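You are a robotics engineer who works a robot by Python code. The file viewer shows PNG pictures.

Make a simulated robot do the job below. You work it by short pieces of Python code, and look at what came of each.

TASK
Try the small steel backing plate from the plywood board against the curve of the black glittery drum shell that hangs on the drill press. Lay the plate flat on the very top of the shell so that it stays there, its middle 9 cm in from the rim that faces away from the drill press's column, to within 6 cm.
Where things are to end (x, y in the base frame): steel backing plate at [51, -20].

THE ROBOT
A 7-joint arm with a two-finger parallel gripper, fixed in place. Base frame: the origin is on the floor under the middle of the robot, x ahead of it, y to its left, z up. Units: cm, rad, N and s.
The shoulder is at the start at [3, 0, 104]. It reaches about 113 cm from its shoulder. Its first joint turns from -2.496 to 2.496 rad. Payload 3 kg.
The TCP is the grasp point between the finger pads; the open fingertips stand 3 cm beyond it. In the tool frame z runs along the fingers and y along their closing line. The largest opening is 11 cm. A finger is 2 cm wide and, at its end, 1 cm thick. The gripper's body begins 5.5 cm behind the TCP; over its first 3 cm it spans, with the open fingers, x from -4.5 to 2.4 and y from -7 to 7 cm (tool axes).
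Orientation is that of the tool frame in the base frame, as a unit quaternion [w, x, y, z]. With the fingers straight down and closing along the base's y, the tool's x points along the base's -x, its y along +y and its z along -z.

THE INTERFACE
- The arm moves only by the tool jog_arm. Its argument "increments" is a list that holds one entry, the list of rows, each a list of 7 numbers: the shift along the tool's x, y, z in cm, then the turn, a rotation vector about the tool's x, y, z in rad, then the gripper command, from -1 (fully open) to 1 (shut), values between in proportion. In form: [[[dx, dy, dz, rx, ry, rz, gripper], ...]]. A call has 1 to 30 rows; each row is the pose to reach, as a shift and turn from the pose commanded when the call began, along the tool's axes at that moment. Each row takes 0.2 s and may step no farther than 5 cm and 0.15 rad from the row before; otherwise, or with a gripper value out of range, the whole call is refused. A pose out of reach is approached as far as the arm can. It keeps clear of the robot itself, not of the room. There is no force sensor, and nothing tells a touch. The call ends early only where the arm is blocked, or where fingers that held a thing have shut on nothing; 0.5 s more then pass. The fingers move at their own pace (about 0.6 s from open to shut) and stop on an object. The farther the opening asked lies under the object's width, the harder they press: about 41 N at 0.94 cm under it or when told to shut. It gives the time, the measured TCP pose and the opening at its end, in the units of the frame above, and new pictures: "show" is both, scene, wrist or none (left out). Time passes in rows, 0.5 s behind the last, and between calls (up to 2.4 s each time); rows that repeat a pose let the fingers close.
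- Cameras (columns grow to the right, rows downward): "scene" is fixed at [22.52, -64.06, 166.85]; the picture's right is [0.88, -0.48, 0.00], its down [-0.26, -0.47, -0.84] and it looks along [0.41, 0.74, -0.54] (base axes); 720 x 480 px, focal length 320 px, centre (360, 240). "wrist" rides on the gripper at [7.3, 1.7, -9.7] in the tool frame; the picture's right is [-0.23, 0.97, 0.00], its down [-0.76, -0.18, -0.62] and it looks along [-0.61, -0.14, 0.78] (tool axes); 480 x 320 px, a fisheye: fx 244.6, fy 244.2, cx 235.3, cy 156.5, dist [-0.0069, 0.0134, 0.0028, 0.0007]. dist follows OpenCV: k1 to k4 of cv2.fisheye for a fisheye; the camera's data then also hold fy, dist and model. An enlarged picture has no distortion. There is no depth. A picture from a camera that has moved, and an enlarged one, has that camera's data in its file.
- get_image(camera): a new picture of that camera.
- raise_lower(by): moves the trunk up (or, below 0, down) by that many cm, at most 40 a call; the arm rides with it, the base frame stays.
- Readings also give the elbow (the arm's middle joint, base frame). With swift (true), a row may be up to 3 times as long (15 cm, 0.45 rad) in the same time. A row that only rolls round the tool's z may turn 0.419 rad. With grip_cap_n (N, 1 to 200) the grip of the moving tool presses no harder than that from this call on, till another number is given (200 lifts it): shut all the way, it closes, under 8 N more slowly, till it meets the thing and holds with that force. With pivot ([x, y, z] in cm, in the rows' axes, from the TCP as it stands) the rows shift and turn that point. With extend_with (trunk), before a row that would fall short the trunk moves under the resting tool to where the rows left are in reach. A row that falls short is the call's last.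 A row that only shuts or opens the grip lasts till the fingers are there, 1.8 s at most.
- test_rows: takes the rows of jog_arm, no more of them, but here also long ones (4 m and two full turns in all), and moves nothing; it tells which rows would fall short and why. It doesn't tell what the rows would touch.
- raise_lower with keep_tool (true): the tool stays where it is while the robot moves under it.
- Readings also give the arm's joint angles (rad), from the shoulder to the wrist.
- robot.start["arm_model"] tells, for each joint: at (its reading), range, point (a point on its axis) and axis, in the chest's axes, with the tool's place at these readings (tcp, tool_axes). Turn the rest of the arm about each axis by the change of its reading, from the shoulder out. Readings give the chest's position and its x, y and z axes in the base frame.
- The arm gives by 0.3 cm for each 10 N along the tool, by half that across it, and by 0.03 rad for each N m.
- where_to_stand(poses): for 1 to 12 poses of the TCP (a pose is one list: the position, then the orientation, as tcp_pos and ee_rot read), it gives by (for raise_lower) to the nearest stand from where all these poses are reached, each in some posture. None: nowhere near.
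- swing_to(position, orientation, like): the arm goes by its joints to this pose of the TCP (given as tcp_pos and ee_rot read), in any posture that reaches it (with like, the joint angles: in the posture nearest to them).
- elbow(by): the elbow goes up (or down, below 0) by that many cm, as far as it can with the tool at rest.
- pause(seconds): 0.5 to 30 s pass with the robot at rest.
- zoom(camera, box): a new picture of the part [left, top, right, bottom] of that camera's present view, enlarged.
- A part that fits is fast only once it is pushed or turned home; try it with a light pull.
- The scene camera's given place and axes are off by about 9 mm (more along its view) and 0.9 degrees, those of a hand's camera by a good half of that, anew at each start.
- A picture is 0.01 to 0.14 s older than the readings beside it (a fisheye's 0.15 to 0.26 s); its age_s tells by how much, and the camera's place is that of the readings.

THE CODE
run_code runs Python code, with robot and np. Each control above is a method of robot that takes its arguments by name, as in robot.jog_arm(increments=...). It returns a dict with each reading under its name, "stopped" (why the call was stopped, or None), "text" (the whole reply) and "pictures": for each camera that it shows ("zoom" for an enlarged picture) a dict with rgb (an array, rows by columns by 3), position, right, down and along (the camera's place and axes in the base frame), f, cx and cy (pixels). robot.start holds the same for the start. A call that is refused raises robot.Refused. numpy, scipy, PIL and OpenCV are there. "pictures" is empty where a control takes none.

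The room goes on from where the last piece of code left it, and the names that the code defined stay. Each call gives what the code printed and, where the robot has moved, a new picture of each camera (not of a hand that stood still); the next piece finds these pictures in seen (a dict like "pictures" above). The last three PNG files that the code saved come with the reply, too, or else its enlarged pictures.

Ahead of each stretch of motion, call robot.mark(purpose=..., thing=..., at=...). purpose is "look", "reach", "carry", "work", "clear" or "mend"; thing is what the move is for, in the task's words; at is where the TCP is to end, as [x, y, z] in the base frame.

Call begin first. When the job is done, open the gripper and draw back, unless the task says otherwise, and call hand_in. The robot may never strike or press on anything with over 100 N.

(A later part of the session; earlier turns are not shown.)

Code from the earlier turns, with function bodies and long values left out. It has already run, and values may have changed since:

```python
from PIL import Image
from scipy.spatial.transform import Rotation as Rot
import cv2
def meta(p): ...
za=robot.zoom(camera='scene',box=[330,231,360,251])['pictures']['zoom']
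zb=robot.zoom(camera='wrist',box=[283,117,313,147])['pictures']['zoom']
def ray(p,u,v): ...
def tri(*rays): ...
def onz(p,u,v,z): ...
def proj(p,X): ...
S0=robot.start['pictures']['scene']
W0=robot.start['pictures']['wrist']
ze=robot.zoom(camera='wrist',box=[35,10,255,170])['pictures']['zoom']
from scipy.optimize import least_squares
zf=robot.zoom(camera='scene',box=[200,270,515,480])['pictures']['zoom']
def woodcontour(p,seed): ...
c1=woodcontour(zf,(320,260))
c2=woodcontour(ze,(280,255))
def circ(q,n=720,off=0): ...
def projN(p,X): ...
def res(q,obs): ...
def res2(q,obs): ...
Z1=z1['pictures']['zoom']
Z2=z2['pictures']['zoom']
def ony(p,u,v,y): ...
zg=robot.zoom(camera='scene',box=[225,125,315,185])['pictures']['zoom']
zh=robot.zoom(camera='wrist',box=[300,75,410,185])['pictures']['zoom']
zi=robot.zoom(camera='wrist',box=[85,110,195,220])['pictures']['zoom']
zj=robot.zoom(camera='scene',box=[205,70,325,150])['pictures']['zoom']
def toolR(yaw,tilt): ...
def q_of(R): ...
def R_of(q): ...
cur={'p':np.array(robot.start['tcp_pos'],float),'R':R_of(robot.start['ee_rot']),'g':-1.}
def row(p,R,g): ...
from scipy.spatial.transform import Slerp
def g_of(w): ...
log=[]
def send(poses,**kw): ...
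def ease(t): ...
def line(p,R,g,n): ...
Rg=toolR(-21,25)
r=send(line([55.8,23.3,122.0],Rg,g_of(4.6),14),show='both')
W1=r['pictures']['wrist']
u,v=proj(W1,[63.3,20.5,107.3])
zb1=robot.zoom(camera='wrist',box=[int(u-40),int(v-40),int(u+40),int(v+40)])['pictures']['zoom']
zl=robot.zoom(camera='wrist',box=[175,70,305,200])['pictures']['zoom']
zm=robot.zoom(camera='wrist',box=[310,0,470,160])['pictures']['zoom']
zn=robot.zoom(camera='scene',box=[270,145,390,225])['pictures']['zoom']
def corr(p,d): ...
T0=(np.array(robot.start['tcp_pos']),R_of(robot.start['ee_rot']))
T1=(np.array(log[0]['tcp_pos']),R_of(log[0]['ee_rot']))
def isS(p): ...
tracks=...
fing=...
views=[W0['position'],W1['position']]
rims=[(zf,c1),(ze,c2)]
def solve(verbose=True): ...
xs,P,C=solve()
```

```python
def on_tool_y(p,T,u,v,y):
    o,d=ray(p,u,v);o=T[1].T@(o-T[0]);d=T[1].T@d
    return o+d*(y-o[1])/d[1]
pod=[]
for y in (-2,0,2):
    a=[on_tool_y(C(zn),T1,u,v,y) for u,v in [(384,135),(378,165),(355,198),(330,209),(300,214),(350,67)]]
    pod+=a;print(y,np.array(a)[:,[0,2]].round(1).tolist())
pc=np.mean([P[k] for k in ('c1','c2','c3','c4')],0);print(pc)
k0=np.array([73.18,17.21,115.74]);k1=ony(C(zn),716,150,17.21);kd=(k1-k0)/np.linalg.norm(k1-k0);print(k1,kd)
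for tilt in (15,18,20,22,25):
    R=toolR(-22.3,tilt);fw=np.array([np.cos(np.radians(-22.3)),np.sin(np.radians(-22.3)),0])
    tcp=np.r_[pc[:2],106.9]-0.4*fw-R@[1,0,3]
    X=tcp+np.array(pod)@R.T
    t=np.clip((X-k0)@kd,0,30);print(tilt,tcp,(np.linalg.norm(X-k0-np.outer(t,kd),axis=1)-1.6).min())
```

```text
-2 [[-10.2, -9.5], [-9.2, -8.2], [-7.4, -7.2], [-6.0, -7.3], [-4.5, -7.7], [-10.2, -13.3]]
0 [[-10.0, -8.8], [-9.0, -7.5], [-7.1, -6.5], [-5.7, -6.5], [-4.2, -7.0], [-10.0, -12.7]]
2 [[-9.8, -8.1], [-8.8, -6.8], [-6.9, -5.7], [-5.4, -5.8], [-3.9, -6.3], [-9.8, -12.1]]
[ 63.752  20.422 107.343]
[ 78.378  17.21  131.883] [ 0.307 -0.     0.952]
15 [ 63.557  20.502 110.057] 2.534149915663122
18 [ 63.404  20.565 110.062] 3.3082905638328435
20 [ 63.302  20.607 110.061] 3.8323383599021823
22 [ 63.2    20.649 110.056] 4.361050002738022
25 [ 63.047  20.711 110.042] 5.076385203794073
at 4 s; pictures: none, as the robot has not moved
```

```python
def rt(p,T,u,v):
    o,d=ray(C(p),u,v);return T[1].T@(o-T[0]),T[1].T@d
print('lens',tri(rt(zj,T0,581,261),rt(zn,T1,302,183)))
print('cam',tri(rt(zj,T0,92,247),rt(zn,T1,45,232)))
print('pod mid',tri(rt(zj,T0,579,223),rt(zn,T1,314,136)))
# visual hull
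polyA=np.array([(540,120),(600,128),(635,143),(644,180),(643,270),(630,315),(600,326),(535,322),(518,300),(512,200),(520,145)],np.float32)
polyB=np.array([(270,72),(325,59),(350,67),(384,130),(378,165),(355,198),(330,209),(300,214),(280,203),(247,148),(246,110)],np.float32)
G=np.stack(np.meshgrid(np.arange(-16,0,.3),np.arange(-16,16,.3),np.arange(-20,0,.3)),-1).reshape(-1,3)
def inside(p,T,poly):
    m=np.zeros((480,720),np.uint8);cv2.fillPoly(m,[poly.astype(np.int32)],1)
    uv=projN(C(p),T[0]+G@T[1].T).astype(int);ok=(uv[:,0]>=0)&(uv[:,0]<720)&(uv[:,1]>=0)&(uv[:,1]<480)
    out=np.zeros(len(G),bool);out[ok]=m[uv[ok,1],uv[ok,0]]>0;return out
H=G[inside(zj,T0,polyA)&inside(zn,T1,polyB)];print(H.min(0),H.max(0))
for tilt in (15,18,20,22,25):
    R=toolR(-22.3,tilt)
    tcp=np.r_[pc[:2],106.9]-0.4*fw-R@[1,0,3]
    X=tcp+H@R.T
    t=np.clip((X-k0)@kd,0,30);print(tilt,tcp,(np.linalg.norm(X-k0-np.outer(t,kd),axis=1)-1.6).min())
```

```text
lens (array([ -6.41,  -8.66, -11.39]), [0.01, 0.01])
cam (array([  8.23,   1.84, -11.37]), [0.1, 0.1])
pod mid (array([ -7.55,  -5.51, -12.09]), [0.04, 0.04])
[-10.3 -15.4 -16.1] [-4.9  7.4 -6.5]
15 [ 63.557  20.502 110.057] 2.494091365267948
18 [ 63.404  20.565 110.062] 3.31710512015993
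20 [ 63.302  20.607 110.061] 3.829867501073005
22 [ 63.2    20.649 110.056] 4.345522859347044
25 [ 63.047  20.711 110.042] 5.076582268096212
at 4 s; pictures: none, as the robot has not moved
```

```python
TILT=18
Rg=toolR(-22.3,TILT)
grasp=np.r_[pc[:2],106.9]-0.5*fw-Rg@[1,0,3]
pre=grasp-2.5*Rg[:,2]
robot.mark(purpose='reach',thing='steel backing plate',at=grasp.round(2).tolist())
r=send(line(pre,Rg,g_of(4.0),8),show='both')
W2=r['pictures']['wrist'];T2=(np.array(r['tcp_pos']),R_of(r['ee_rot']))
zb2=robot.zoom(camera='wrist',box=[180,60,300,180])['pictures']['zoom']
za2=robot.zoom(camera='scene',box=[318,221,366,253])['pictures']['zoom']
print(pre,meta(zb2))
for k in ('hole','c1','c2','c3','c4','bct','bcb'): print(k,proj(corr(zb2,xs[6:12]),P[k]))
```

```text
time_s: 6.0
tcp_pos: [62.6, 20.77, 112.68]
ee_rot: [0.151, 0.191, 0.969, -0.03]
opening: 3.99
joint angles: [-0.251, 0.213, -0.164, 0.335, 0.031, 0.311, 0.85]
elbow: [36.38, 17.6, 147.75]
joints allow a turn about the tool's z of: [2.269, -4.014]
trunk travel left (down, up): [-41.8, 7.2]
chest position: [0.04, 0.04, 112.25]
chest axes: [[1.0, 0.0, -0.0006], [0.0, 1.0, 0.0001], [0.0006, -0.0001, 1.0]]
[ 62.597  20.896 112.44 ] {'position': array([ 54.22,  26.04, 119.64]), 'right': array([0.57 , 0.819, 0.069]), 'down': array([ 0.429, -0.368,  0.825]), 'along': array([ 0.701, -0.441, -0.561]), 'f': 905.1, 'cx': 220.0, 'cy': 388.9, 'age_s': 0.188}
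hole [232.859 173.963]
c1 [266.119 108.527]
c2 [289.469 211.905]
c3 [206.359 231.099]
c4 [169.612 128.994]
bct [ 40.871 168.136]
bcb [ 44.949 113.31 ]
at 6 s; pictures: scene, wrist, 029_zoom.png, 030_zoom.png
```

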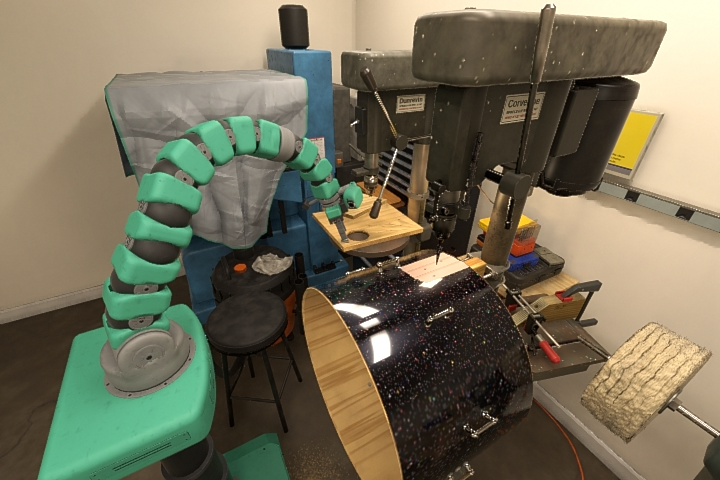

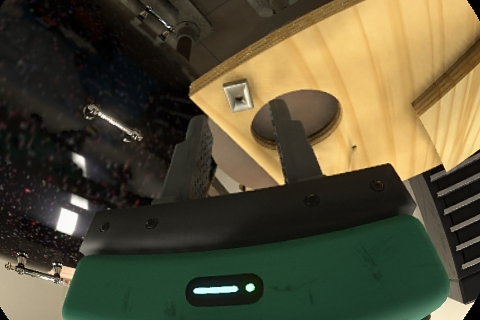

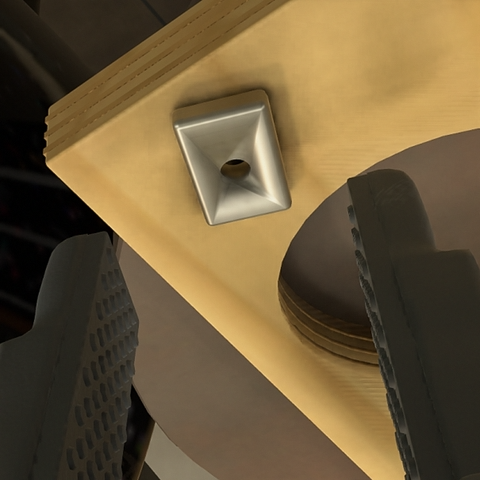

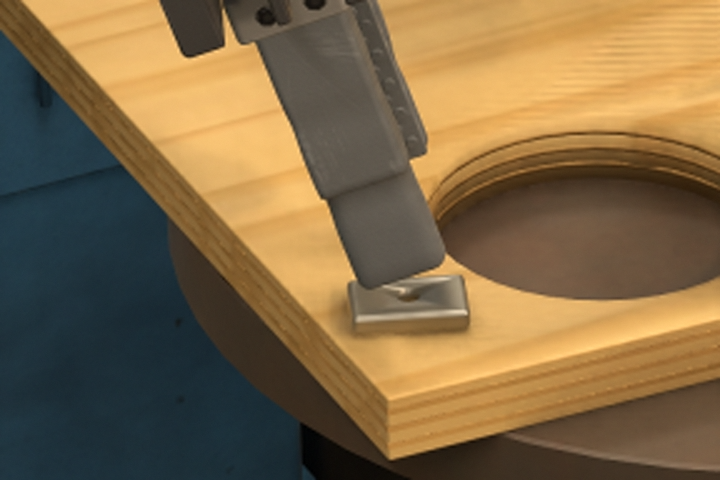

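```python
g=robot.get_image(camera='wrist');print(g['text'],meta(g['pictures']['wrist']))
zb2=robot.zoom(camera='wrist',box=[180,60,300,180])['pictures']['zoom'];print(meta(zb2))
Image.fromarray(zb2['rgb']).resize((1440,1440),Image.BICUBIC).crop((0,200,1300,1100)).save('n.png')
print(meta(W2))
```

```text
taken {'position': array([ 54.22,  26.04, 119.64]), 'right': array([0.57 , 0.819, 0.069]), 'down': array([ 0.429, -0.368,  0.825]), 'along': array([ 0.701, -0.441, -0.561]), 'f': 244.6, 'cx': 235.3, 'cy': 156.5, 'fy': 244.2, 'dist': array([-0.007,  0.013,  0.003,  0.001]), 'model': 'fisheye', 'age_s': 0.188}
{'position': array([ 54.22,  26.04, 119.64]), 'right': array([0.57 , 0.819, 0.069]), 'down': array([ 0.429, -0.368,  0.825]), 'along': array([ 0.701, -0.441, -0.561]), 'f': 905.1, 'cx': 220.0, 'cy': 388.9, 'age_s': 0.188}
{'position': array([ 54.22,  26.04, 119.64]), 'right': array([0.57 , 0.819, 0.069]), 'down': array([ 0.429, -0.368,  0.825]), 'along': array([ 0.701, -0.441, -0.561]), 'f': 244.6, 'cx': 235.3, 'cy': 156.5, 'fy': 244.2, 'dist': array([-0.007,  0.013,  0.003,  0.001]), 'model': 'fisheye', 'age_s': 0.188}
at 6 s; pictures: n.png
```

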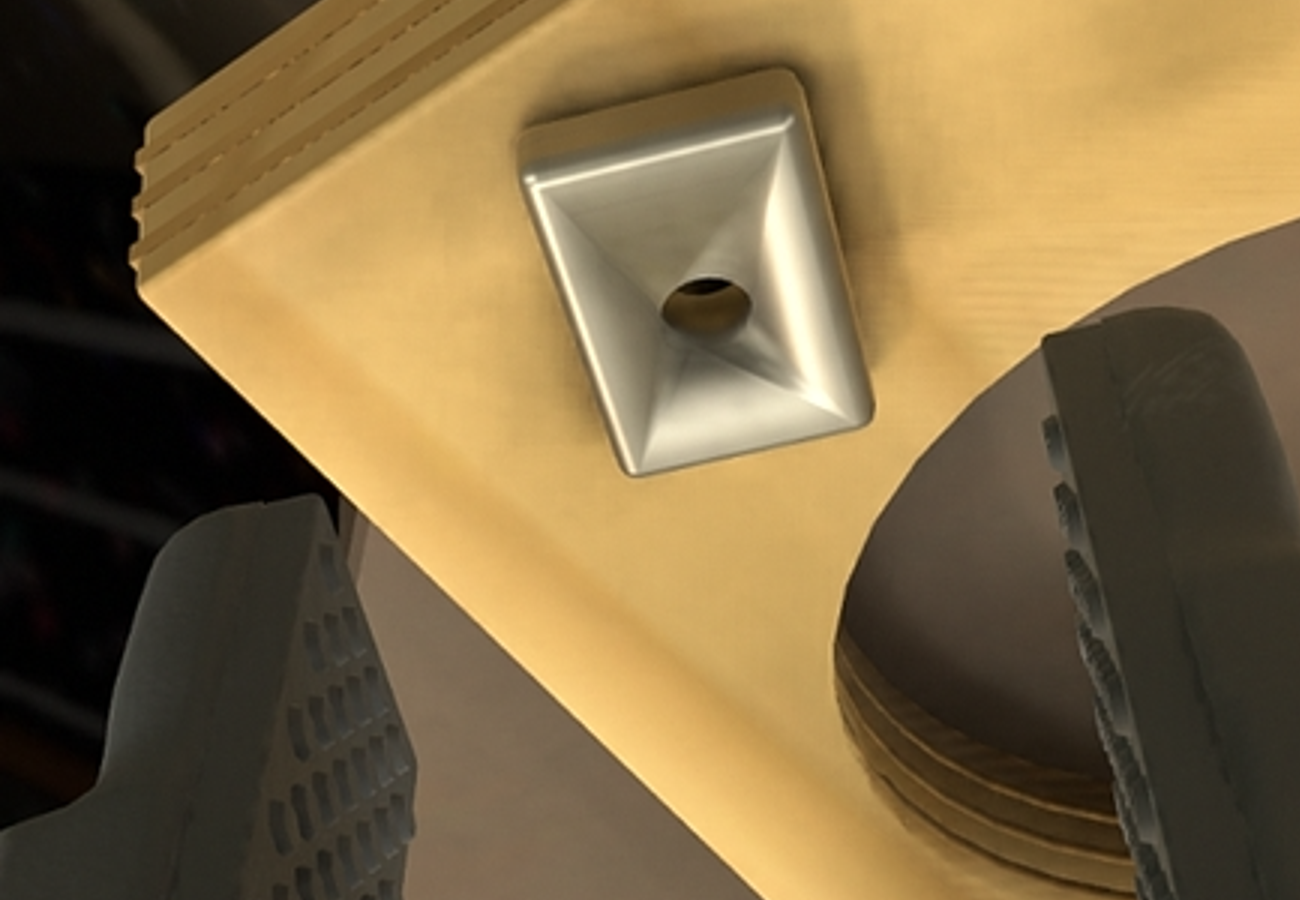

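```python
def n2(u,v): return (zb2,u/3,(v+200)/3)
views.append(W2['position'])
for k,uv in dict(hole=(707,310),c1=(799,108),c2=(874,424),c3=(628,480),c4=(520,176),bct=(138,293),bcb=(146,123)).items(): tracks[k].append(n2(*uv))
fing+=[(zb2,T2,(1,1.995,3),*n2(1040,335)[1:]),(zb2,T2,(1,-1.995,3),*n2(320,490)[1:]),(zb2,T2,(-1,-1.995,3),*n2(418,765)[1:]),
(za2,T2,(1,-2.8,3),363,291),(za2,T2,(-1,-2.8,3),447,264),(za2,T2,(-1,1.995,3),429,151)]
xs,P,C=solve()
pc=np.mean([P[k] for k in ('c1','c2','c3','c4')],0);print(pc)
d=(P['c2']-P['c1']+P['c3']-P['c4'])/2;print(np.degrees(np.arctan2(d[1],d[0])),np.linalg.norm(d),np.linalg.norm(P['c1']-P['c4']))
print('err',T2[0]-cur['p'],Rot.from_matrix(T2[1]@cur['R'].T).as_rotvec())
```

```text
hole [-0.9  1.5]; hole [0.4 0.3]; hole [-0.1  0.4]; hole [ 0.  -0.2]; bct [0.5 1.2]; bct [0.  1.3]; bct [ 1.1 -0.1]; bct [-0.8 -0.3]; bcb [-0.5  0.2]; bcb [-0.4 -0.4]; bcb [ 0.7 -0.7]; bcb [-0.3  0.7]; bfar [-1.2 -1.3]; bfar [-0.7  0.5]; bfar [ 0.1 -0. ]; sb1 [ 0.2 -0.3]; sb1 [-0.4 -0.3]; sb1 [0.2 0.2]; sb2 [0.7 0.6]; sb2 [ 0.1 -0.4]; sb3 [-0.8 -0.2]; sb3 [0.  0.6]; h2 [-0.2  0.5]; h2 [0.1 0.2]; c1 [0.2 0.5]; c1 [0.9 0.1]; c1 [-2.4 -0.9]; c1 [0.8 0.6]; c2 [-0.9  1.8]; c2 [0.5 0.4]; c2 [-0.7  0.3]; c2 [ 0.4 -0.1]; c3 [-0.7  0.2]; c3 [-0.4  0. ]; c3 [ 0.3 -0.1]; c3 [-0.1  0.1]; c4 [ 0.9 -0.2]; c4 [-0.1 -0.5]; c4 [0.5 0.7]; c4 [-0.3 -0.4]; f [ 0.3 -4.8]; f [ 0.5 -2.2]; f [-0.2 -6.6]; f [ 2.3 -3.4]; f [-3.6 -0.9]; f [ 0.5 -2.5]; f [1.4 2.5]; f [ 2.3 -1.2]; f [-1.1 -1.7]; f [ 2.6 -0.5]; f [-1.7 -2.6]; f [0.2 0.6]; f [-1.5  1. ]; f [0.4 2.1]; f [-4.6  4.1]; f [-0.2  3. ]; f [0.7 6.6]; f [ 0.3 -1.6]; f [-0.5 -1.4]; f [0.7 3.7]; rim 0.9567732118273208
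rim 1.020287302586361
scene [-0.2   -0.382 -1.476 -0.     0.008 -0.01 ] wrist [-0.258  0.168 -1.06   0.002 -0.001  0.002] fing [0.996 3.02 ]
drum [ 42.199 -19.708  89.659   0.004  28.109] [0.143 0.244 0.235 0.004 0.172] top 117.76801818419403
hole [ 63.724  20.457 107.395] [0.078 0.062 0.119]
bct [ 61.751  17.427 106.846] [0.067 0.066 0.113]
bcb [ 61.749  17.428 105.207] [0.069 0.069 0.119]
bfar [ 61.581  46.143 106.839] [0.156 0.151 0.123]
sb1 [ 66.428  46.886 108.471] [0.19  0.192 0.184]
sb2 [ 74.048  33.631 108.478] [0.215 0.164 0.183]
sb3 [ 87.043  51.76  108.464] [0.337 0.275 0.187]
h2 [ 77.217  26.5   106.847] [0.147 0.123 0.121]
c1 [ 62.834  21.735 107.357] [0.079 0.062 0.122]
c2 [ 65.323  20.738 107.307] [0.085 0.063 0.121]
c3 [ 64.691  19.156 107.33 ] [0.078 0.064 0.116]
c4 [ 62.194  20.145 107.343] [0.071 0.062 0.117]
[ 63.761  20.444 107.334]
-21.71840529243136 2.683700685912807 1.713860904081123
err [ 0.003 -0.126  0.24 ] [ 0.001  0.005 -0.   ]
at 6 s; pictures: none, as the robot has not moved
```

```python
Rg=toolR(-22.0,TILT)
grasp=np.r_[pc[:2],106.88]-0.5*fw-Rg@[1,0,3.02]
bias=np.array([0,-0.08,0.15])
robot.mark(purpose='reach',thing='steel backing plate',at=grasp.round(2).tolist())
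r=send(line(grasp-bias,Rg,g_of(3.2),5),show='both')
print(grasp)
T3=(np.array(r['tcp_pos']),R_of(r['ee_rot']));print('corner',T3[0]+T3[1]@[1,0,3.02])
zb3=robot.zoom(camera='wrist',box=[180,60,300,180])['pictures']['zoom']
za3=robot.zoom(camera='scene',box=[318,221,366,253])['pictures']['zoom']
for k in ('hole','c1','c2','c3','c4','bct','bcb'): print(k,proj(corr(zb3,xs[6:12]),P[k]))
```

```text
time_s: 7.3
tcp_pos: [63.31, 20.6, 110.14]
ee_rot: [0.15, 0.19, 0.97, -0.032]
opening: 3.3
joint angles: [-0.243, 0.227, -0.169, 0.337, 0.031, 0.295, 0.859]
elbow: [37.37, 17.75, 146.16]
joints allow a turn about the tool's z of: [2.269, -4.014]
trunk travel left (down, up): [-41.8, 7.2]
chest position: [0.02, 0.05, 112.26]
chest axes: [[1.0, 0.0, -0.0004], [0.0, 1.0, 0.0], [0.0004, 0.0, 1.0]]
[ 63.314  20.627 110.061]
corner [ 63.269  20.599 106.959]
hole [234.986 250.573]
c1 [270.887 181.19 ]
c2 [298.115 288.332]
c3 [205.406 308.172]
c4 [163.37 204.31]
bct [ 19.647 242.232]
bcb [ 24.93  175.259]
at 7 s; pictures: scene, wrist, 035_zoom.png, 036_zoom.png
```

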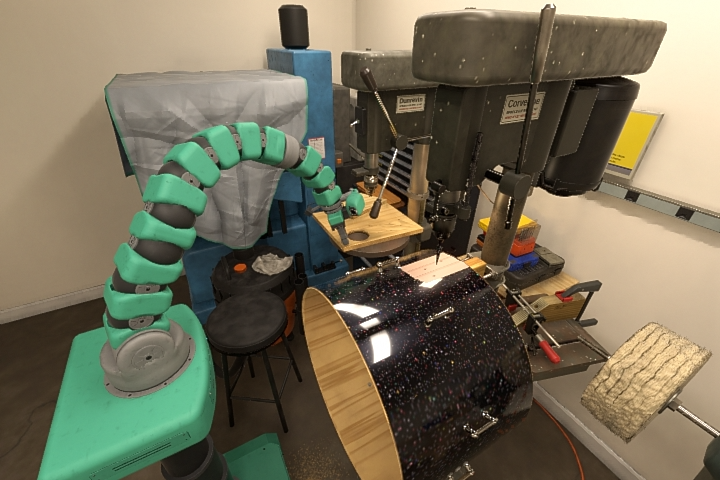

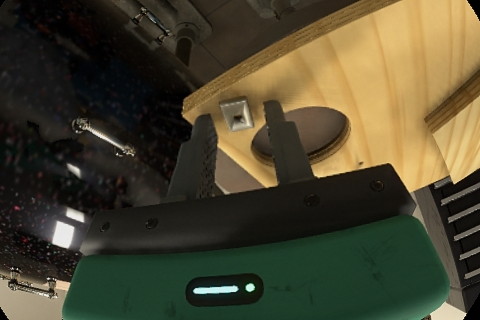

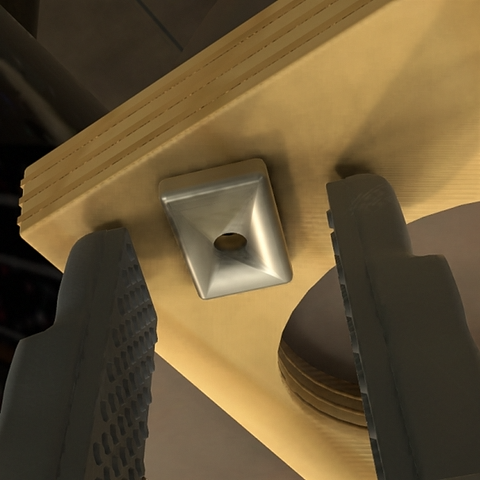

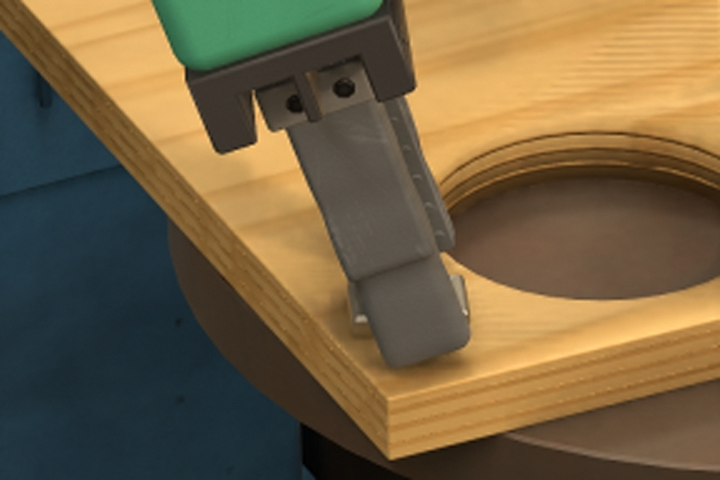

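```python
zb3=robot.zoom(camera='wrist',box=[180,60,300,180])['pictures']['zoom']
ob=dict(hole=(230.5,242),c1=(266,173),c2=(293,280),c3=(201,300),c4=(159,196),bct=(19,235),bcb=(24,169))
c3=corr(zb3,xs[6:12])
s=least_squares(lambda d:np.concatenate([proj(c3,P[k]-d)-uv for k,uv in ob.items()]),np.zeros(3));print('tool offset',s.x,s.fun.round(1))
for X,uv in (((1,1.65,3.02),(326,183)),((1,-1.65,3.02),(127,226))):
    print(proj(c3,T3[0]+T3[1]@X),uv)
for X,uv in (((1,-2.45,3.02),(390,370)),((-1,-2.45,3.02),(473,343))):
    print(proj(C(za3),T3[0]+T3[1]@X),uv)
```

```text
tool offset [-0.05   0.101  0.285] [-0.   0.3 -0.6  0.5 -0.1  0.1  0.7 -0.3  0.8  0.3 -0.5 -0.7 -0.2 -0.3]
[323.612 190.982] (326, 183)
[128.681 233.269] (127, 226)
[394.955 370.064] (390, 370)
[477.159 343.603] (473, 343)
at 7 s; pictures: 038_zoom.png
```

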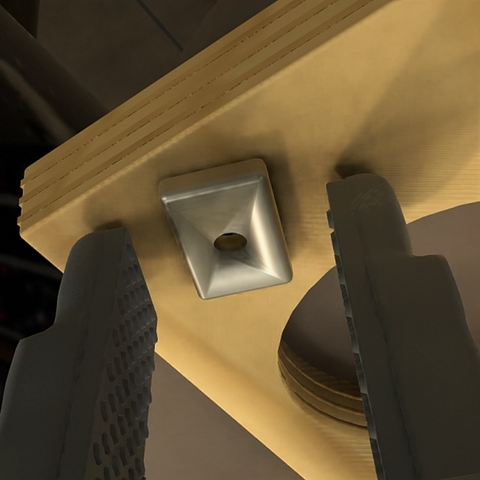

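```python
W3=log[2]['pictures']['wrist']
Ts=[T0,T1,T2,T3];Ws=[W0,W1,W2,W3]
def Bof(p): return Rot.from_matrix(np.stack([p['right'],p['down'],p['along']],1)).as_matrix()
for T,W in zip(Ts,Ws): print(T[1].T@(W['position']-T[0]),Rot.from_matrix(T[1].T@Bof(W)).as_rotvec())
mp=np.mean([T[1].T@(W['position']-T[0]) for T,W in zip(Ts,Ws)],0);mR=Rot.from_matrix([T[1].T@Bof(W) for T,W in zip(Ts,Ws)]).mean().as_matrix()
for k,uv in ob.items(): tracks[k].append((zb3,*uv))
fing+=[(zb3,T3,(1,1.65,3),326,183),(zb3,T3,(1,-1.65,3),127,226),(zb3,T3,(-1,-1.65,3),158,318),(za3,T3,(1,-2.45,3),390,370),(za3,T3,(-1,-2.45,3),473,343),(za3,T3,(-1,1.65,3),456,246)]
def solve2(verbose=True):
    names=list(tracks);nv=len(Ts);o=19+7*nv
    def pose(i,x):
        d=x[19+7*i:26+7*i];return Ts[i][0]+d[:3],Rot.from_rotvec(d[3:6]).as_matrix()@Ts[i][1],d[6]
    def cam(p,x):
        if isS(p): return corr(p,x[:6])
        i=int(np.argmin([np.linalg.norm(p['position']-W['position']) for W in Ws]))
        t,R,_=pose(i,x);q=dict(p);q['position']=t+R@mp;q['right'],q['down'],q['along']=(R@mR).T
        return corr(q,x[6:12])
    def f(x,det=False):
        cache={}
        def cm(p):
            if id(p) not in cache: cache[id(p)]=cam(p,x)
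            return cache[id(p)]
        r=[x[:3]/[.6,.6,1.],x[3:6]/.012,x[6:9]/[.35,.35,.6],x[9:12]/.007,[(x[17]-1)/.05,(x[18]-3)/.08]]
        for i in range(nv):
            r.append(x[19+7*i:26+7*i]/[.06,.06,.06,.002,.002,.002,.03])
            t,R,_=pose(i,x);r.append((t+R@mp-Ws[i]['position'])/.06);r.append(Rot.from_matrix(R@mR@Bof(Ws[i]).T).as_rotvec()/.002)
        for k,n in enumerate(names):
            for p,u,v in tracks[n]:
                e=proj(cm(p),x[o+3*k:o+3+3*k])-[u,v];r.append(e/(.5+p['f']/3000))
                if det: print(n,e.round(1),end='; ')
        P=dict(zip(names,x[o:].reshape(-1,3)))
        r.append(np.array([P['bct'][2]-P['bfar'][2],P['bct'][2]-P['h2'][2],P['sb1'][2]-P['sb2'][2],P['sb1'][2]-P['sb3'][2]])/.05)
        for p,T,X,u,v in fing:
            t,R,dw=pose([T is a for a in Ts].index(True),x)
            X=np.array([X[0]*x[17],X[1]+np.sign(X[1])*dw,x[18]])
            e=proj(cm(p),t+R@X)-[u,v];r.append(e/(3 if isS(p) else 2))
            if det: print('f',e.round(1),end='; ')
        for p,c in rims:
            e=res2(x[12:17],[(cm(p),c[::4])]);r.append(e/3)
            if det: print('rim',np.abs(e).mean())
        return np.concatenate(r)
    x0=np.r_[xs[:19],np.zeros(7*nv),np.concatenate([P[n] if n in P else tri(*[ray(*a) for a in tracks[n]])[0] for n in names])]
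    s=least_squares(f,x0,loss='soft_l1',x_scale='jac',max_nfev=25)
    if verbose: f(s.x,True)
    sd=np.sqrt(np.diag(np.linalg.inv(s.jac.T@s.jac)))
    print('scene',s.x[:6],'wrist',s.x[6:12],'fing',s.x[17:19]);print('drum',s.x[12:17],sd[12:17],'top',s.x[14]+s.x[16])
    Pn=dict(zip(names,s.x[o:].reshape(-1,3)))
    for k,n in enumerate(names): print(n,Pn[n],sd[o+3*k:o+3*k+3])
    return s.x,Pn,(lambda p:cam(p,s.x)),(lambda i:pose(i,s.x))
xs,P,C,PO=solve2()
t,R,_=PO(3);print('tcp',t,'corner',t+R@[xs[17],0,xs[18]],'cmd',cur['p'])
```

```text
[ 7.067  1.634 -9.764] [-0.475 -0.601  1.726]
[ 7.171  1.663 -9.709] [-0.478 -0.602  1.722]
[ 7.172  1.692 -9.599] [-0.477 -0.602  1.724]
[ 7.241  1.67  -9.541] [-0.478 -0.603  1.727]
hole [-0.6  1.4]; hole [0.2 0.2]; hole [-0.1  0.2]; hole [-0.2 -0.4]; hole [0.2 0.3]; bct [0.3 0.4]; bct [-0.   1.4]; bct [1.3 0.2]; bct [ 0.  -0.1]; bct [-0.7 -0.4]; bcb [-0.4 -0.2]; bcb [-0.6 -0.5]; bcb [ 0.8 -0.4]; bcb [0.3 1.1]; bcb [-0.6 -0.3]; bfar [-0.6 -0.9]; bfar [-0.1  0.6]; bfar [-0.1 -0.2]; sb1 [ 0.3 -0.3]; sb1 [-0.1 -0.3]; sb1 [0.1 0.1]; sb2 [0.4 0.1]; sb2 [-0.  -0.3]; sb3 [-0.5 -0. ]; sb3 [0.  0.4]; h2 [0.  0.3]; h2 [0.1 0. ]; c1 [0.4 0.6]; c1 [ 1.  -0.1]; c1 [-2.4 -1.2]; c1 [0.5 0.6]; c1 [-0.1  0.1]; c2 [-0.5  1.5]; c2 [0.4 0.4]; c2 [-0.6  0.1]; c2 [-0.1 -0.4]; c2 [0.3 0.3]; c3 [-0.6 -0.3]; c3 [-0.6 -0. ]; c3 [ 0.2 -0.1]; c3 [-0.4 -0.1]; c3 [0.4 0.2]; c4 [ 0.6 -0.4]; c4 [-0.2 -0.8]; c4 [0.2 0.6]; c4 [-0.5 -0.4]; c4 [0.4 0.1]; f [-0.5  0.1]; f [-0.2 -0.3]; f [-0.4 -1.1]; f [ 1.2 -0.9]; f [-1.1 -1.3]; f [ 0.4 -1.1]; f [0.9 1.2]; f [ 3.9 -1.2]; f [-1.1 -1.5]; f [ 4.4 -1.4]; f [-1.7 -3.1]; f [-0.2  0.2]; f [-2.8  0.9]; f [-1.2  1.7]; f [-0.7 -0.1]; f [0.5 0.3]; f [0.6 0.9]; f [ 0.8 -0.5]; f [-2.2  0.1]; f [-1.4  3.7]; f [-1.3 -0.1]; f [-0.1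 -0. ]; f [0.4 0.9]; f [ 3.3 -2.9]; f [ 0.1 -1.8]; f [1.7 0.6]; rim 1.0087457758233505
rim 1.106839702218204
scene [-0.126 -0.174 -1.677  0.001  0.007 -0.007] wrist [-0.23   0.21  -1.173  0.001 -0.004  0.004] fing [0.972 3.011]
drum [ 42.115 -19.793  89.539   0.002  28.205] [0.124 0.232 0.411 0.003 0.262] top 117.74422225992802
hole [ 63.735  20.4   107.395] [0.053 0.042 0.093]
bct [ 61.747  17.372 106.862] [0.05  0.045 0.091]
bcb [ 61.746  17.368 105.214] [0.051 0.047 0.094]
bfar [ 61.659  46.142 106.848] [0.106 0.101 0.104]
sb1 [ 66.446  46.808 108.556] [0.126 0.118 0.134]
sb2 [ 74.04   33.541 108.572] [0.129 0.092 0.131]
sb3 [ 87.093  51.633 108.541] [0.212 0.164 0.14 ]
h2 [ 77.247  26.419 106.867] [0.095 0.075 0.101]
c1 [ 62.845  21.687 107.355] [0.053 0.041 0.095]
c2 [ 65.339  20.677 107.312] [0.056 0.043 0.094]
c3 [ 64.694  19.09  107.343] [0.053 0.043 0.092]
c4 [ 62.191  20.091 107.35 ] [0.05  0.041 0.093]
tcp [ 63.284  20.63  110.186] corner [ 63.268  20.623 107.022] cmd [ 63.314  20.707 109.911]
at 7 s; pictures: none, as the robot has not moved
```

```python
pg=cur['p']+[0,-0.03,-0.14]
r=send([(pg,Rg,g_of(2.6)),(pg,Rg,1.0)],grip_cap_n=20,show='both')
T4=(np.array(r['tcp_pos']),R_of(r['ee_rot']));W4=r['pictures']['wrist']
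zb4=robot.zoom(camera='wrist',box=[180,60,300,180])['pictures']['zoom']
za4=robot.zoom(camera='scene',box=[318,221,366,253])['pictures']['zoom']
```

```text
time_s: 8.3
tcp_pos: [63.14, 20.69, 110.19]
ee_rot: [0.15, 0.191, 0.97, -0.029]
opening: 1.72
joint angles: [-0.243, 0.227, -0.168, 0.339, 0.031, 0.293, 0.855]
elbow: [37.47, 17.75, 145.95]
joints allow a turn about the tool's z of: [2.269, -4.014]
trunk travel left (down, up): [-41.8, 7.2]
chest position: [-0.0, 0.05, 112.26]
chest axes: [[1.0, 0.0, -0.0002], [0.0, 1.0, 0.0], [0.0002, 0.0, 1.0]]
at 8 s; pictures: scene, wrist, 040_zoom.png, 041_zoom.png
```

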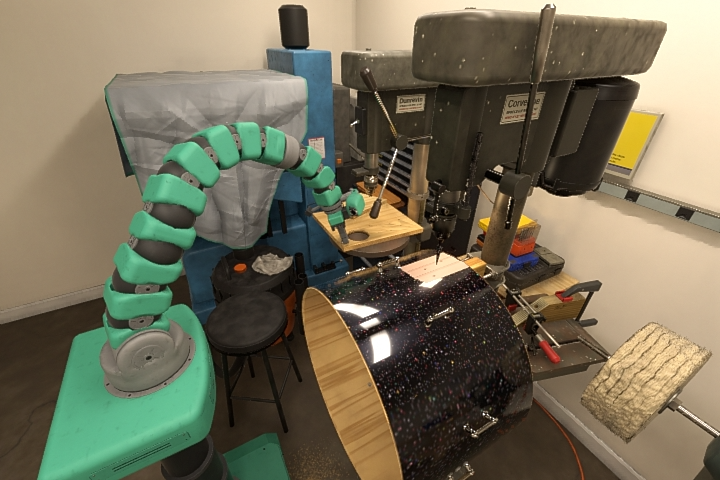

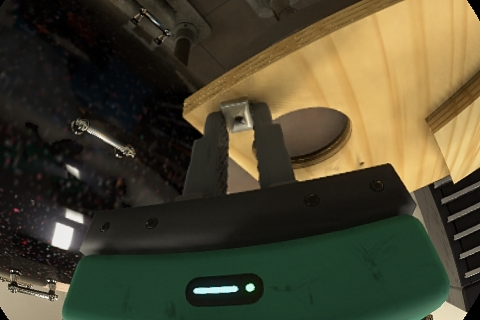

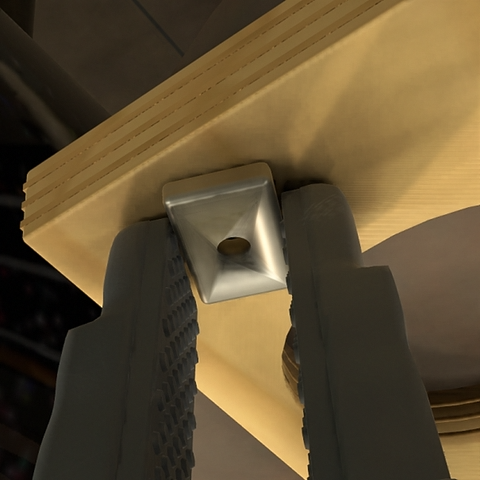

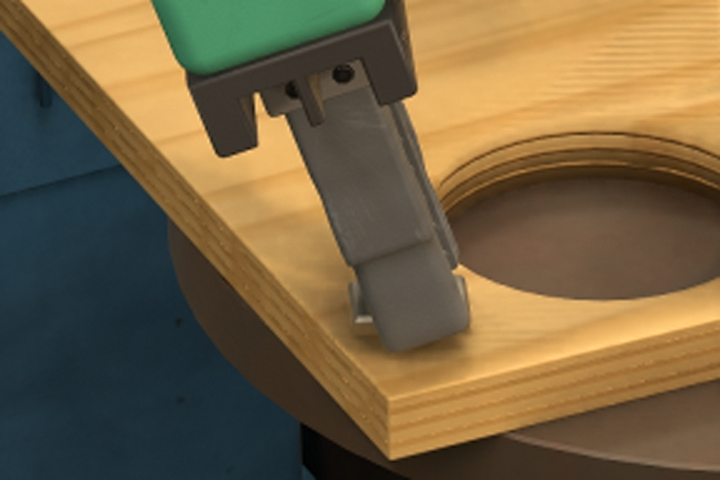

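```python
zo=robot.zoom(camera='scene',box=[370,150,550,290])['pictures']['zoom'];print(meta(zo))
im=zo['rgb'].copy()
Rd=toolR(0,TILT)
cS=C(zo)
for x in range(42,90,4):
    u,v=proj(cS,[x,-19.8,117.75]);cv2.circle(im,(int(u),int(v)),2,(0,255,255),-1);cv2.putText(im,str(x),(int(u),int(v)+14),0,.4,(0,255,255))
Image.fromarray(im).resize((1440,960),Image.BICUBIC).save('o.png')
```

```text
{'position': array([ 22.52, -64.06, 166.85]), 'right': array([ 0.876, -0.481,  0.   ]), 'down': array([-0.258, -0.469, -0.845]), 'along': array([ 0.407,  0.74 , -0.535]), 'f': 1096.8, 'cx': 17.1, 'cy': 308.6, 'age_s': 0.034}
at 8 s; pictures: o.png
```

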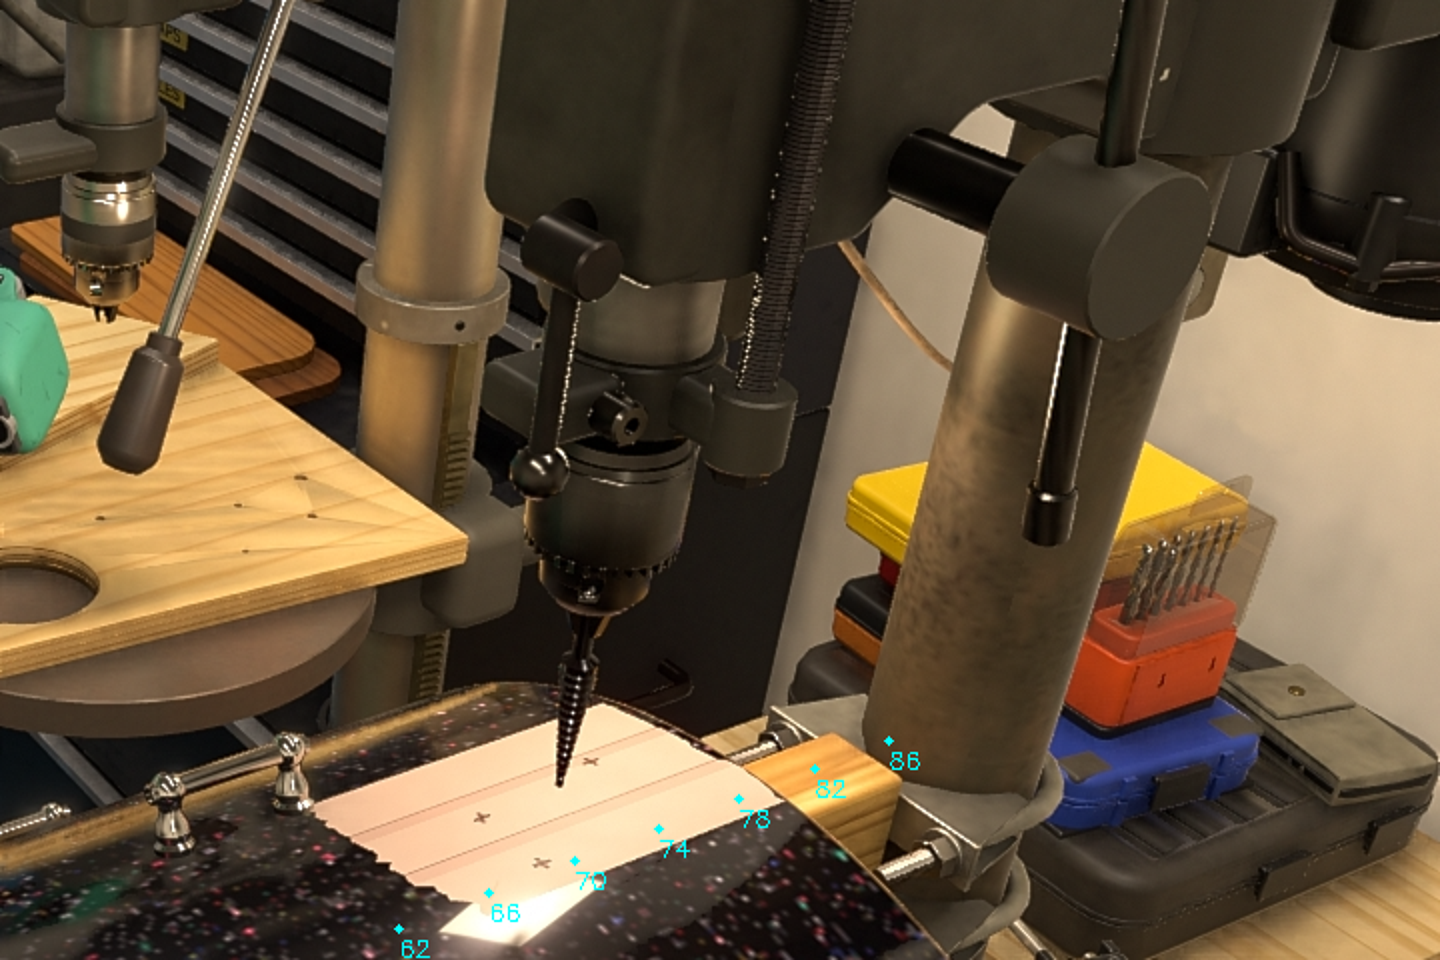

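```python
for y in (-14,-16,-19.8,-22,-24,-26):
    print(y,{n:ony(cS,u/2,v/2,y)[[0,2]].round(1).tolist() for n,(u,v) in dict(left=(488,195),near=(650,282),hub=(572,255),ball=(540,473),collar=(490,385),bit=(560,787),col=(965,740)).items()})
X=np.array([50.6,-19.8,121])+H@Rd.T;print(X.min(0),X.max(0))
```

```text
-14 {'left': [66.9, 141.9], 'near': [74.7, 137.4], 'hub': [70.9, 139.1], 'ball': [71.0, 130.8], 'collar': [68.1, 134.9], 'bit': [74.6, 115.7], 'col': [99.7, 109.5]}
-16 {'left': [65.2, 143.0], 'near': [72.7, 138.5], 'hub': [69.0, 140.2], 'ball': [69.0, 132.2], 'collar': [66.3, 136.2], 'bit': [72.5, 117.7], 'col': [96.7, 111.8]}
-19.8 {'left': [61.8, 144.9], 'near': [68.7, 140.8], 'hub': [65.3, 142.4], 'ball': [65.4, 135.0], 'collar': [62.8, 138.7], 'bit': [68.6, 121.6], 'col': [90.9, 116.1]}
-22 {'left': [59.9, 146.0], 'near': [66.4, 142.1], 'hub': [63.2, 143.6], 'ball': [63.3, 136.6], 'collar': [60.8, 140.1], 'bit': [66.3, 123.8], 'col': [87.5, 118.6]}
-24 {'left': [58.1, 147.0], 'near': [64.4, 143.3], 'hub': [61.3, 144.7], 'ball': [61.3, 138.0], 'collar': [59.0, 141.4], 'bit': [64.2, 125.9], 'col': [84.5, 120.9]}
-26 {'left': [56.3, 148.0], 'near': [62.3, 144.5], 'hub': [59.4, 145.9], 'ball': [59.4, 139.5], 'collar': [57.2, 142.7], 'bit': [62.2, 127.9], 'col': [81.4, 123.2]}
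[ 51.027 -35.2   129.901] [ 57.531 -12.4   138.197]
at 8 s; pictures: none, as the robot has not moved
```

```python
def bezier(ctrl,R,g,n,r0=0.15,r1=0.9):
    from math import comb
    ctrl=np.array(ctrl,float);m=len(ctrl)-1;t=np.linspace(0,1,1000)
    B=sum(comb(m,i)*np.outer(t**i*(1-t)**(m-i),ctrl[i]) for i in range(m+1))
    L=np.r_[0,np.cumsum(np.linalg.norm(np.diff(B,axis=0),axis=1))];L/=L[-1]
    sl=Slerp([0,1],Rot.from_matrix([cur['R'],R]));out=[]
    for s in ease(np.arange(1,n+1)/n):
        p=np.array([np.interp(s,L,B[:,k]) for k in range(3)])
        out.append((p,sl(ease(np.clip((s-r0)/(r1-r0),0,1))).as_matrix(),g))
    return out
stand=np.array([50.4,-19.85,123.8])
path=bezier([cur['p'],[60,22,122],[54,17,130],[50,-19.85,133],stand],Rd,1.0,24)
print(np.array([a[0] for a in path]).round(1))
t=robot.test_rows(increments=[[row(*a) for a in path]]);print(t['text'])
if 'every row is in reach' in t['text']:
    robot.mark(purpose='carry',thing='steel backing plate',at=[50.5,-19.85,121.0])
    r=send(path,show='both')
    T5=(np.array(r['tcp_pos']),R_of(r['ee_rot']));W5=r['pictures']['wrist']
    zb5=robot.zoom(camera='wrist',box=[180,60,300,180])['pictures']['zoom']
    zw5=robot.zoom(camera='wrist',box=[125,0,345,220])['pictures']['zoom']
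    za5=robot.zoom(camera='scene',box=[335,275,425,335])['pictures']['zoom']
```

```text
[[ 63.3  20.7 110. ]
 [ 63.1  20.8 110.7]
 [ 62.7  20.8 111.8]
 [ 62.2  20.8 113.3]
 [ 61.5  20.6 115.2]
 [ 60.7  20.  117.4]
 [ 59.6  18.9 119.6]
 [ 58.5  17.1 121.8]
 [ 57.4  14.7 123.7]
 [ 56.3  11.9 125.3]
 [ 55.3   8.7 126.5]
 [ 54.4   5.3 127.5]
 [ 53.6   1.9 128.3]
 [ 52.9  -1.6 128.7]
 [ 52.3  -5.  128.9]
 [ 51.8  -8.2 129. ]
 [ 51.3 -11.1 128.7]
 [ 51.  -13.8 128.3]
 [ 50.7 -16.1 127.6]
 [ 50.5 -17.9 126.8]
 [ 50.4 -19.1 125.7]
 [ 50.4 -19.7 124.7]
 [ 50.4 -19.8 124. ]
 [ 50.4 -19.8 123.8]]
every row is in reach
time_s: 13.6
tcp_pos: [50.18, -19.89, 123.88]
ee_rot: [0.154, 0.0, 0.988, 0.001]
opening: 1.71
joint angles: [0.199, 0.052, 0.283, 0.421, -0.527, 0.339, -0.157]
elbow: [21.04, -17.17, 155.66]
joints allow a turn about the tool's z of: [4.014, -3.142]
trunk travel left (down, up): [-41.8, 7.2]
chest position: [0.02, 0.04, 112.25]
chest axes: [[1.0, 0.0, -0.0004], [0.0, 1.0, 0.0], [0.0004, 0.0, 1.0]]
at 14 s; pictures: scene, wrist, 046_zoom.png, 047_zoom.png, 048_zoom.png
```

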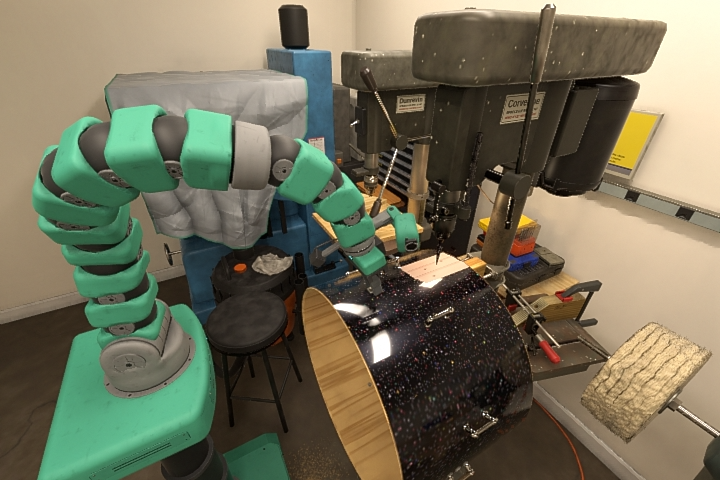

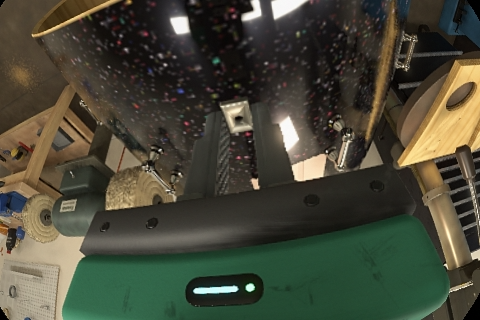

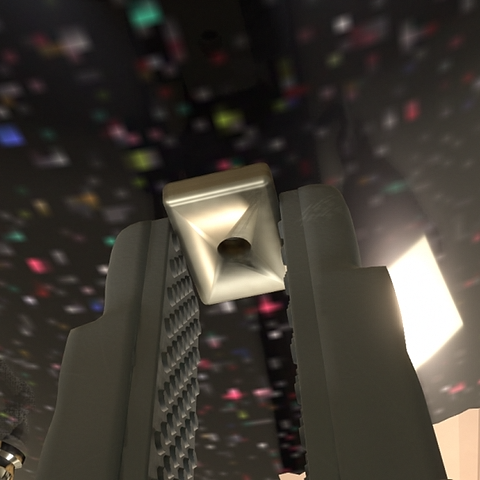

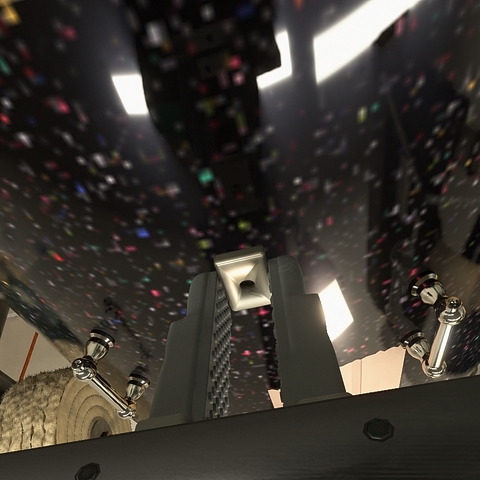

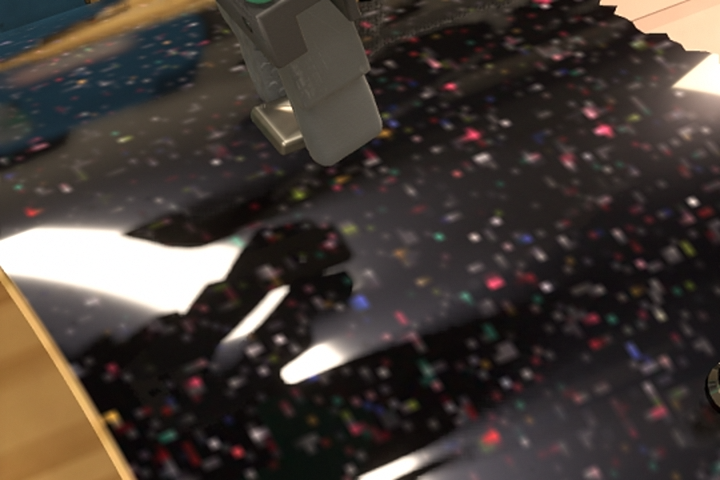

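```python
Ts.append(T5);Ws.append(W5)
gl=[((146,12),(236,241)),((9,135),(361,301)),((228,120),(299,194)),((37,265),(495,283)),((16,237),(466,297)),((109,241),(439,237)),((234,394),(603,130)),((270,307),(471,135))]
for i,(a,b) in enumerate(gl):
    print(tri(ray(corr(zb5,xs[6:12]),*a),ray(C(za5),*b)))
    tracks['g%d'%i]=[(zb5,*a),(za5,*b)]
fing+=[(zb5,T5,(1,.855,3),279,192),(zb5,T5,(1,-.855,3),174,215),(za5,T5,(1,-1.65,3),317,171),(za5,T5,(-1,-1.65,3),386,135)]
xs,P,C,PO=solve2(False)
dr=xs[12:17]
for i in range(len(gl)):
    X=P['g%d'%i];print(i,X,'top from this',X[2]+dr[4]-np.sqrt(dr[4]**2-(X[1]-dr[1])**2))
t,R,_=PO(4);print('tcp',t,'corner',t+R@[xs[17],0,xs[18]],'cmd',cur['p'])
# plate corners from both cameras
print('c4',tri(ray(C(zb5),163,200),ray(C(za5),283,145)),'c1',tri(ray(C(zb5),270,177),ray(C(za5),251,109)),'c4 bottom',tri(ray(C(zb5),162,183),ray(C(za5),282,156)))
im=cv2.resize(W5['rgb'],(1440,960),interpolation=cv2.INTER_CUBIC)
cw=C(W5)
for X in circ(dr,200): 
    u,v=proj(cw,X)*3;cv2.circle(im,(int(u),int(v)),2,(255,0,0),-1)
dv=cw['position'][1:]-dr[1:3];a0=np.arctan2(dv[0],dv[1]);da=np.arccos(dr[4]/np.linalg.norm(dv))
for a in (a0-da,a0+da,0):
    for x in np.arange(42,82,1.):
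        u,v=proj(cw,[x,dr[1]+dr[3]*(x-42)+dr[4]*np.sin(a),dr[2]+dr[4]*np.cos(a)])*3;cv2.circle(im,(int(u),int(v)),2,(0,255,0),-1)
Image.fromarray(im).save('w5.png')
```

```text
(array([ 48.05, -20.62, 118.31]), [0.02, 0.02])
(array([ 50.04, -23.91, 117.99]), [0.03, 0.03])
(array([ 50.57, -19.79, 118.28]), [0.0, 0.0])
(array([ 53.76, -24.89, 117.78]), [0.01, 0.01])
(array([ 52.76, -24.97, 117.81]), [0.0, 0.0])
(array([ 53.16, -22.98, 118.13]), [0.02, 0.02])
(array([ 59.75, -21.63, 118.21]), [0.03, 0.03])
(array([ 56.23, -20.02, 118.28]), [0.01, 0.01])
scene [-0.255 -0.145 -1.578  0.002  0.008 -0.006] wrist [-0.239  0.215 -1.166  0.001 -0.003  0.004] fing [0.974 3.006]
drum [ 42.073 -19.685  89.54    0.001  28.185] [0.099 0.203 0.394 0.003 0.254] top 117.72488810995834
hole [ 63.728  20.4   107.408] [0.052 0.041 0.092]
bct [ 61.741  17.376 106.874] [0.048 0.044 0.089]
bcb [ 61.739  17.374 105.229] [0.05  0.046 0.091]
bfar [ 61.679  46.145 106.858] [0.093 0.095 0.103]
sb1 [ 66.484  46.823 108.551] [0.109 0.115 0.133]
sb2 [ 74.059  33.537 108.569] [0.127 0.091 0.13 ]
sb3 [ 87.153  51.647 108.534] [0.192 0.164 0.139]
h2 [ 77.243  26.409 106.877] [0.093 0.073 0.099]
c1 [ 62.839  21.686 107.369] [0.053 0.041 0.094]
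c2 [ 65.332  20.676 107.324] [0.056 0.042 0.092]
c3 [ 64.686  19.091 107.356] [0.052 0.043 0.09 ]
c4 [ 62.184  20.092 107.364] [0.05  0.041 0.091]
g0 [ 48.004 -20.565 118.316] [0.077 0.055 0.138]
g1 [ 49.99  -23.845 117.965] [0.083 0.062 0.137]
g2 [ 50.509 -19.744 118.322] [0.087 0.054 0.139]
g3 [ 53.711 -24.82  117.759] [0.091 0.063 0.134]
g4 [ 52.718 -24.894 117.785] [0.089 0.064 0.134]
g5 [ 53.111 -22.918 118.11 ] [0.09  0.059 0.134]
g6 [ 59.688 -21.577 118.163] [0.11  0.061 0.136]
g7 [ 56.178 -19.966 118.268] [0.102 0.057 0.134]
0 [ 48.004 -20.565 118.316] top from this 118.32998383014505
1 [ 49.99  -23.845 117.965] top from this 118.27342863088876
2 [ 50.509 -19.744 118.322] top from this 118.32198832096518
3 [ 53.711 -24.82  117.759] top from this 118.23111253780614
4 [ 52.718 -24.894 117.785] top from this 118.27091328826795
5 [ 53.111 -22.918 118.11 ] top from this 118.29603149640892
6 [ 59.688 -21.577 118.163] top from this 118.22684704540363
7 [ 56.178 -19.966 118.268] top from this 118.26962428095712
tcp [ 50.161 -19.924 123.979] corner [ 50.153 -19.922 120.819] cmd [ 50.4  -19.85 123.8 ]
c4 (array([ 49.29, -20.74, 121.37]), [0.03, 0.03]) c1 (array([ 49.28, -19.04, 121.36]), [0.01, 0.01]) c4 bottom (array([ 49.27, -20.75, 120.99]), [0.02, 0.02])
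at 14 s; pictures: w5.png
```

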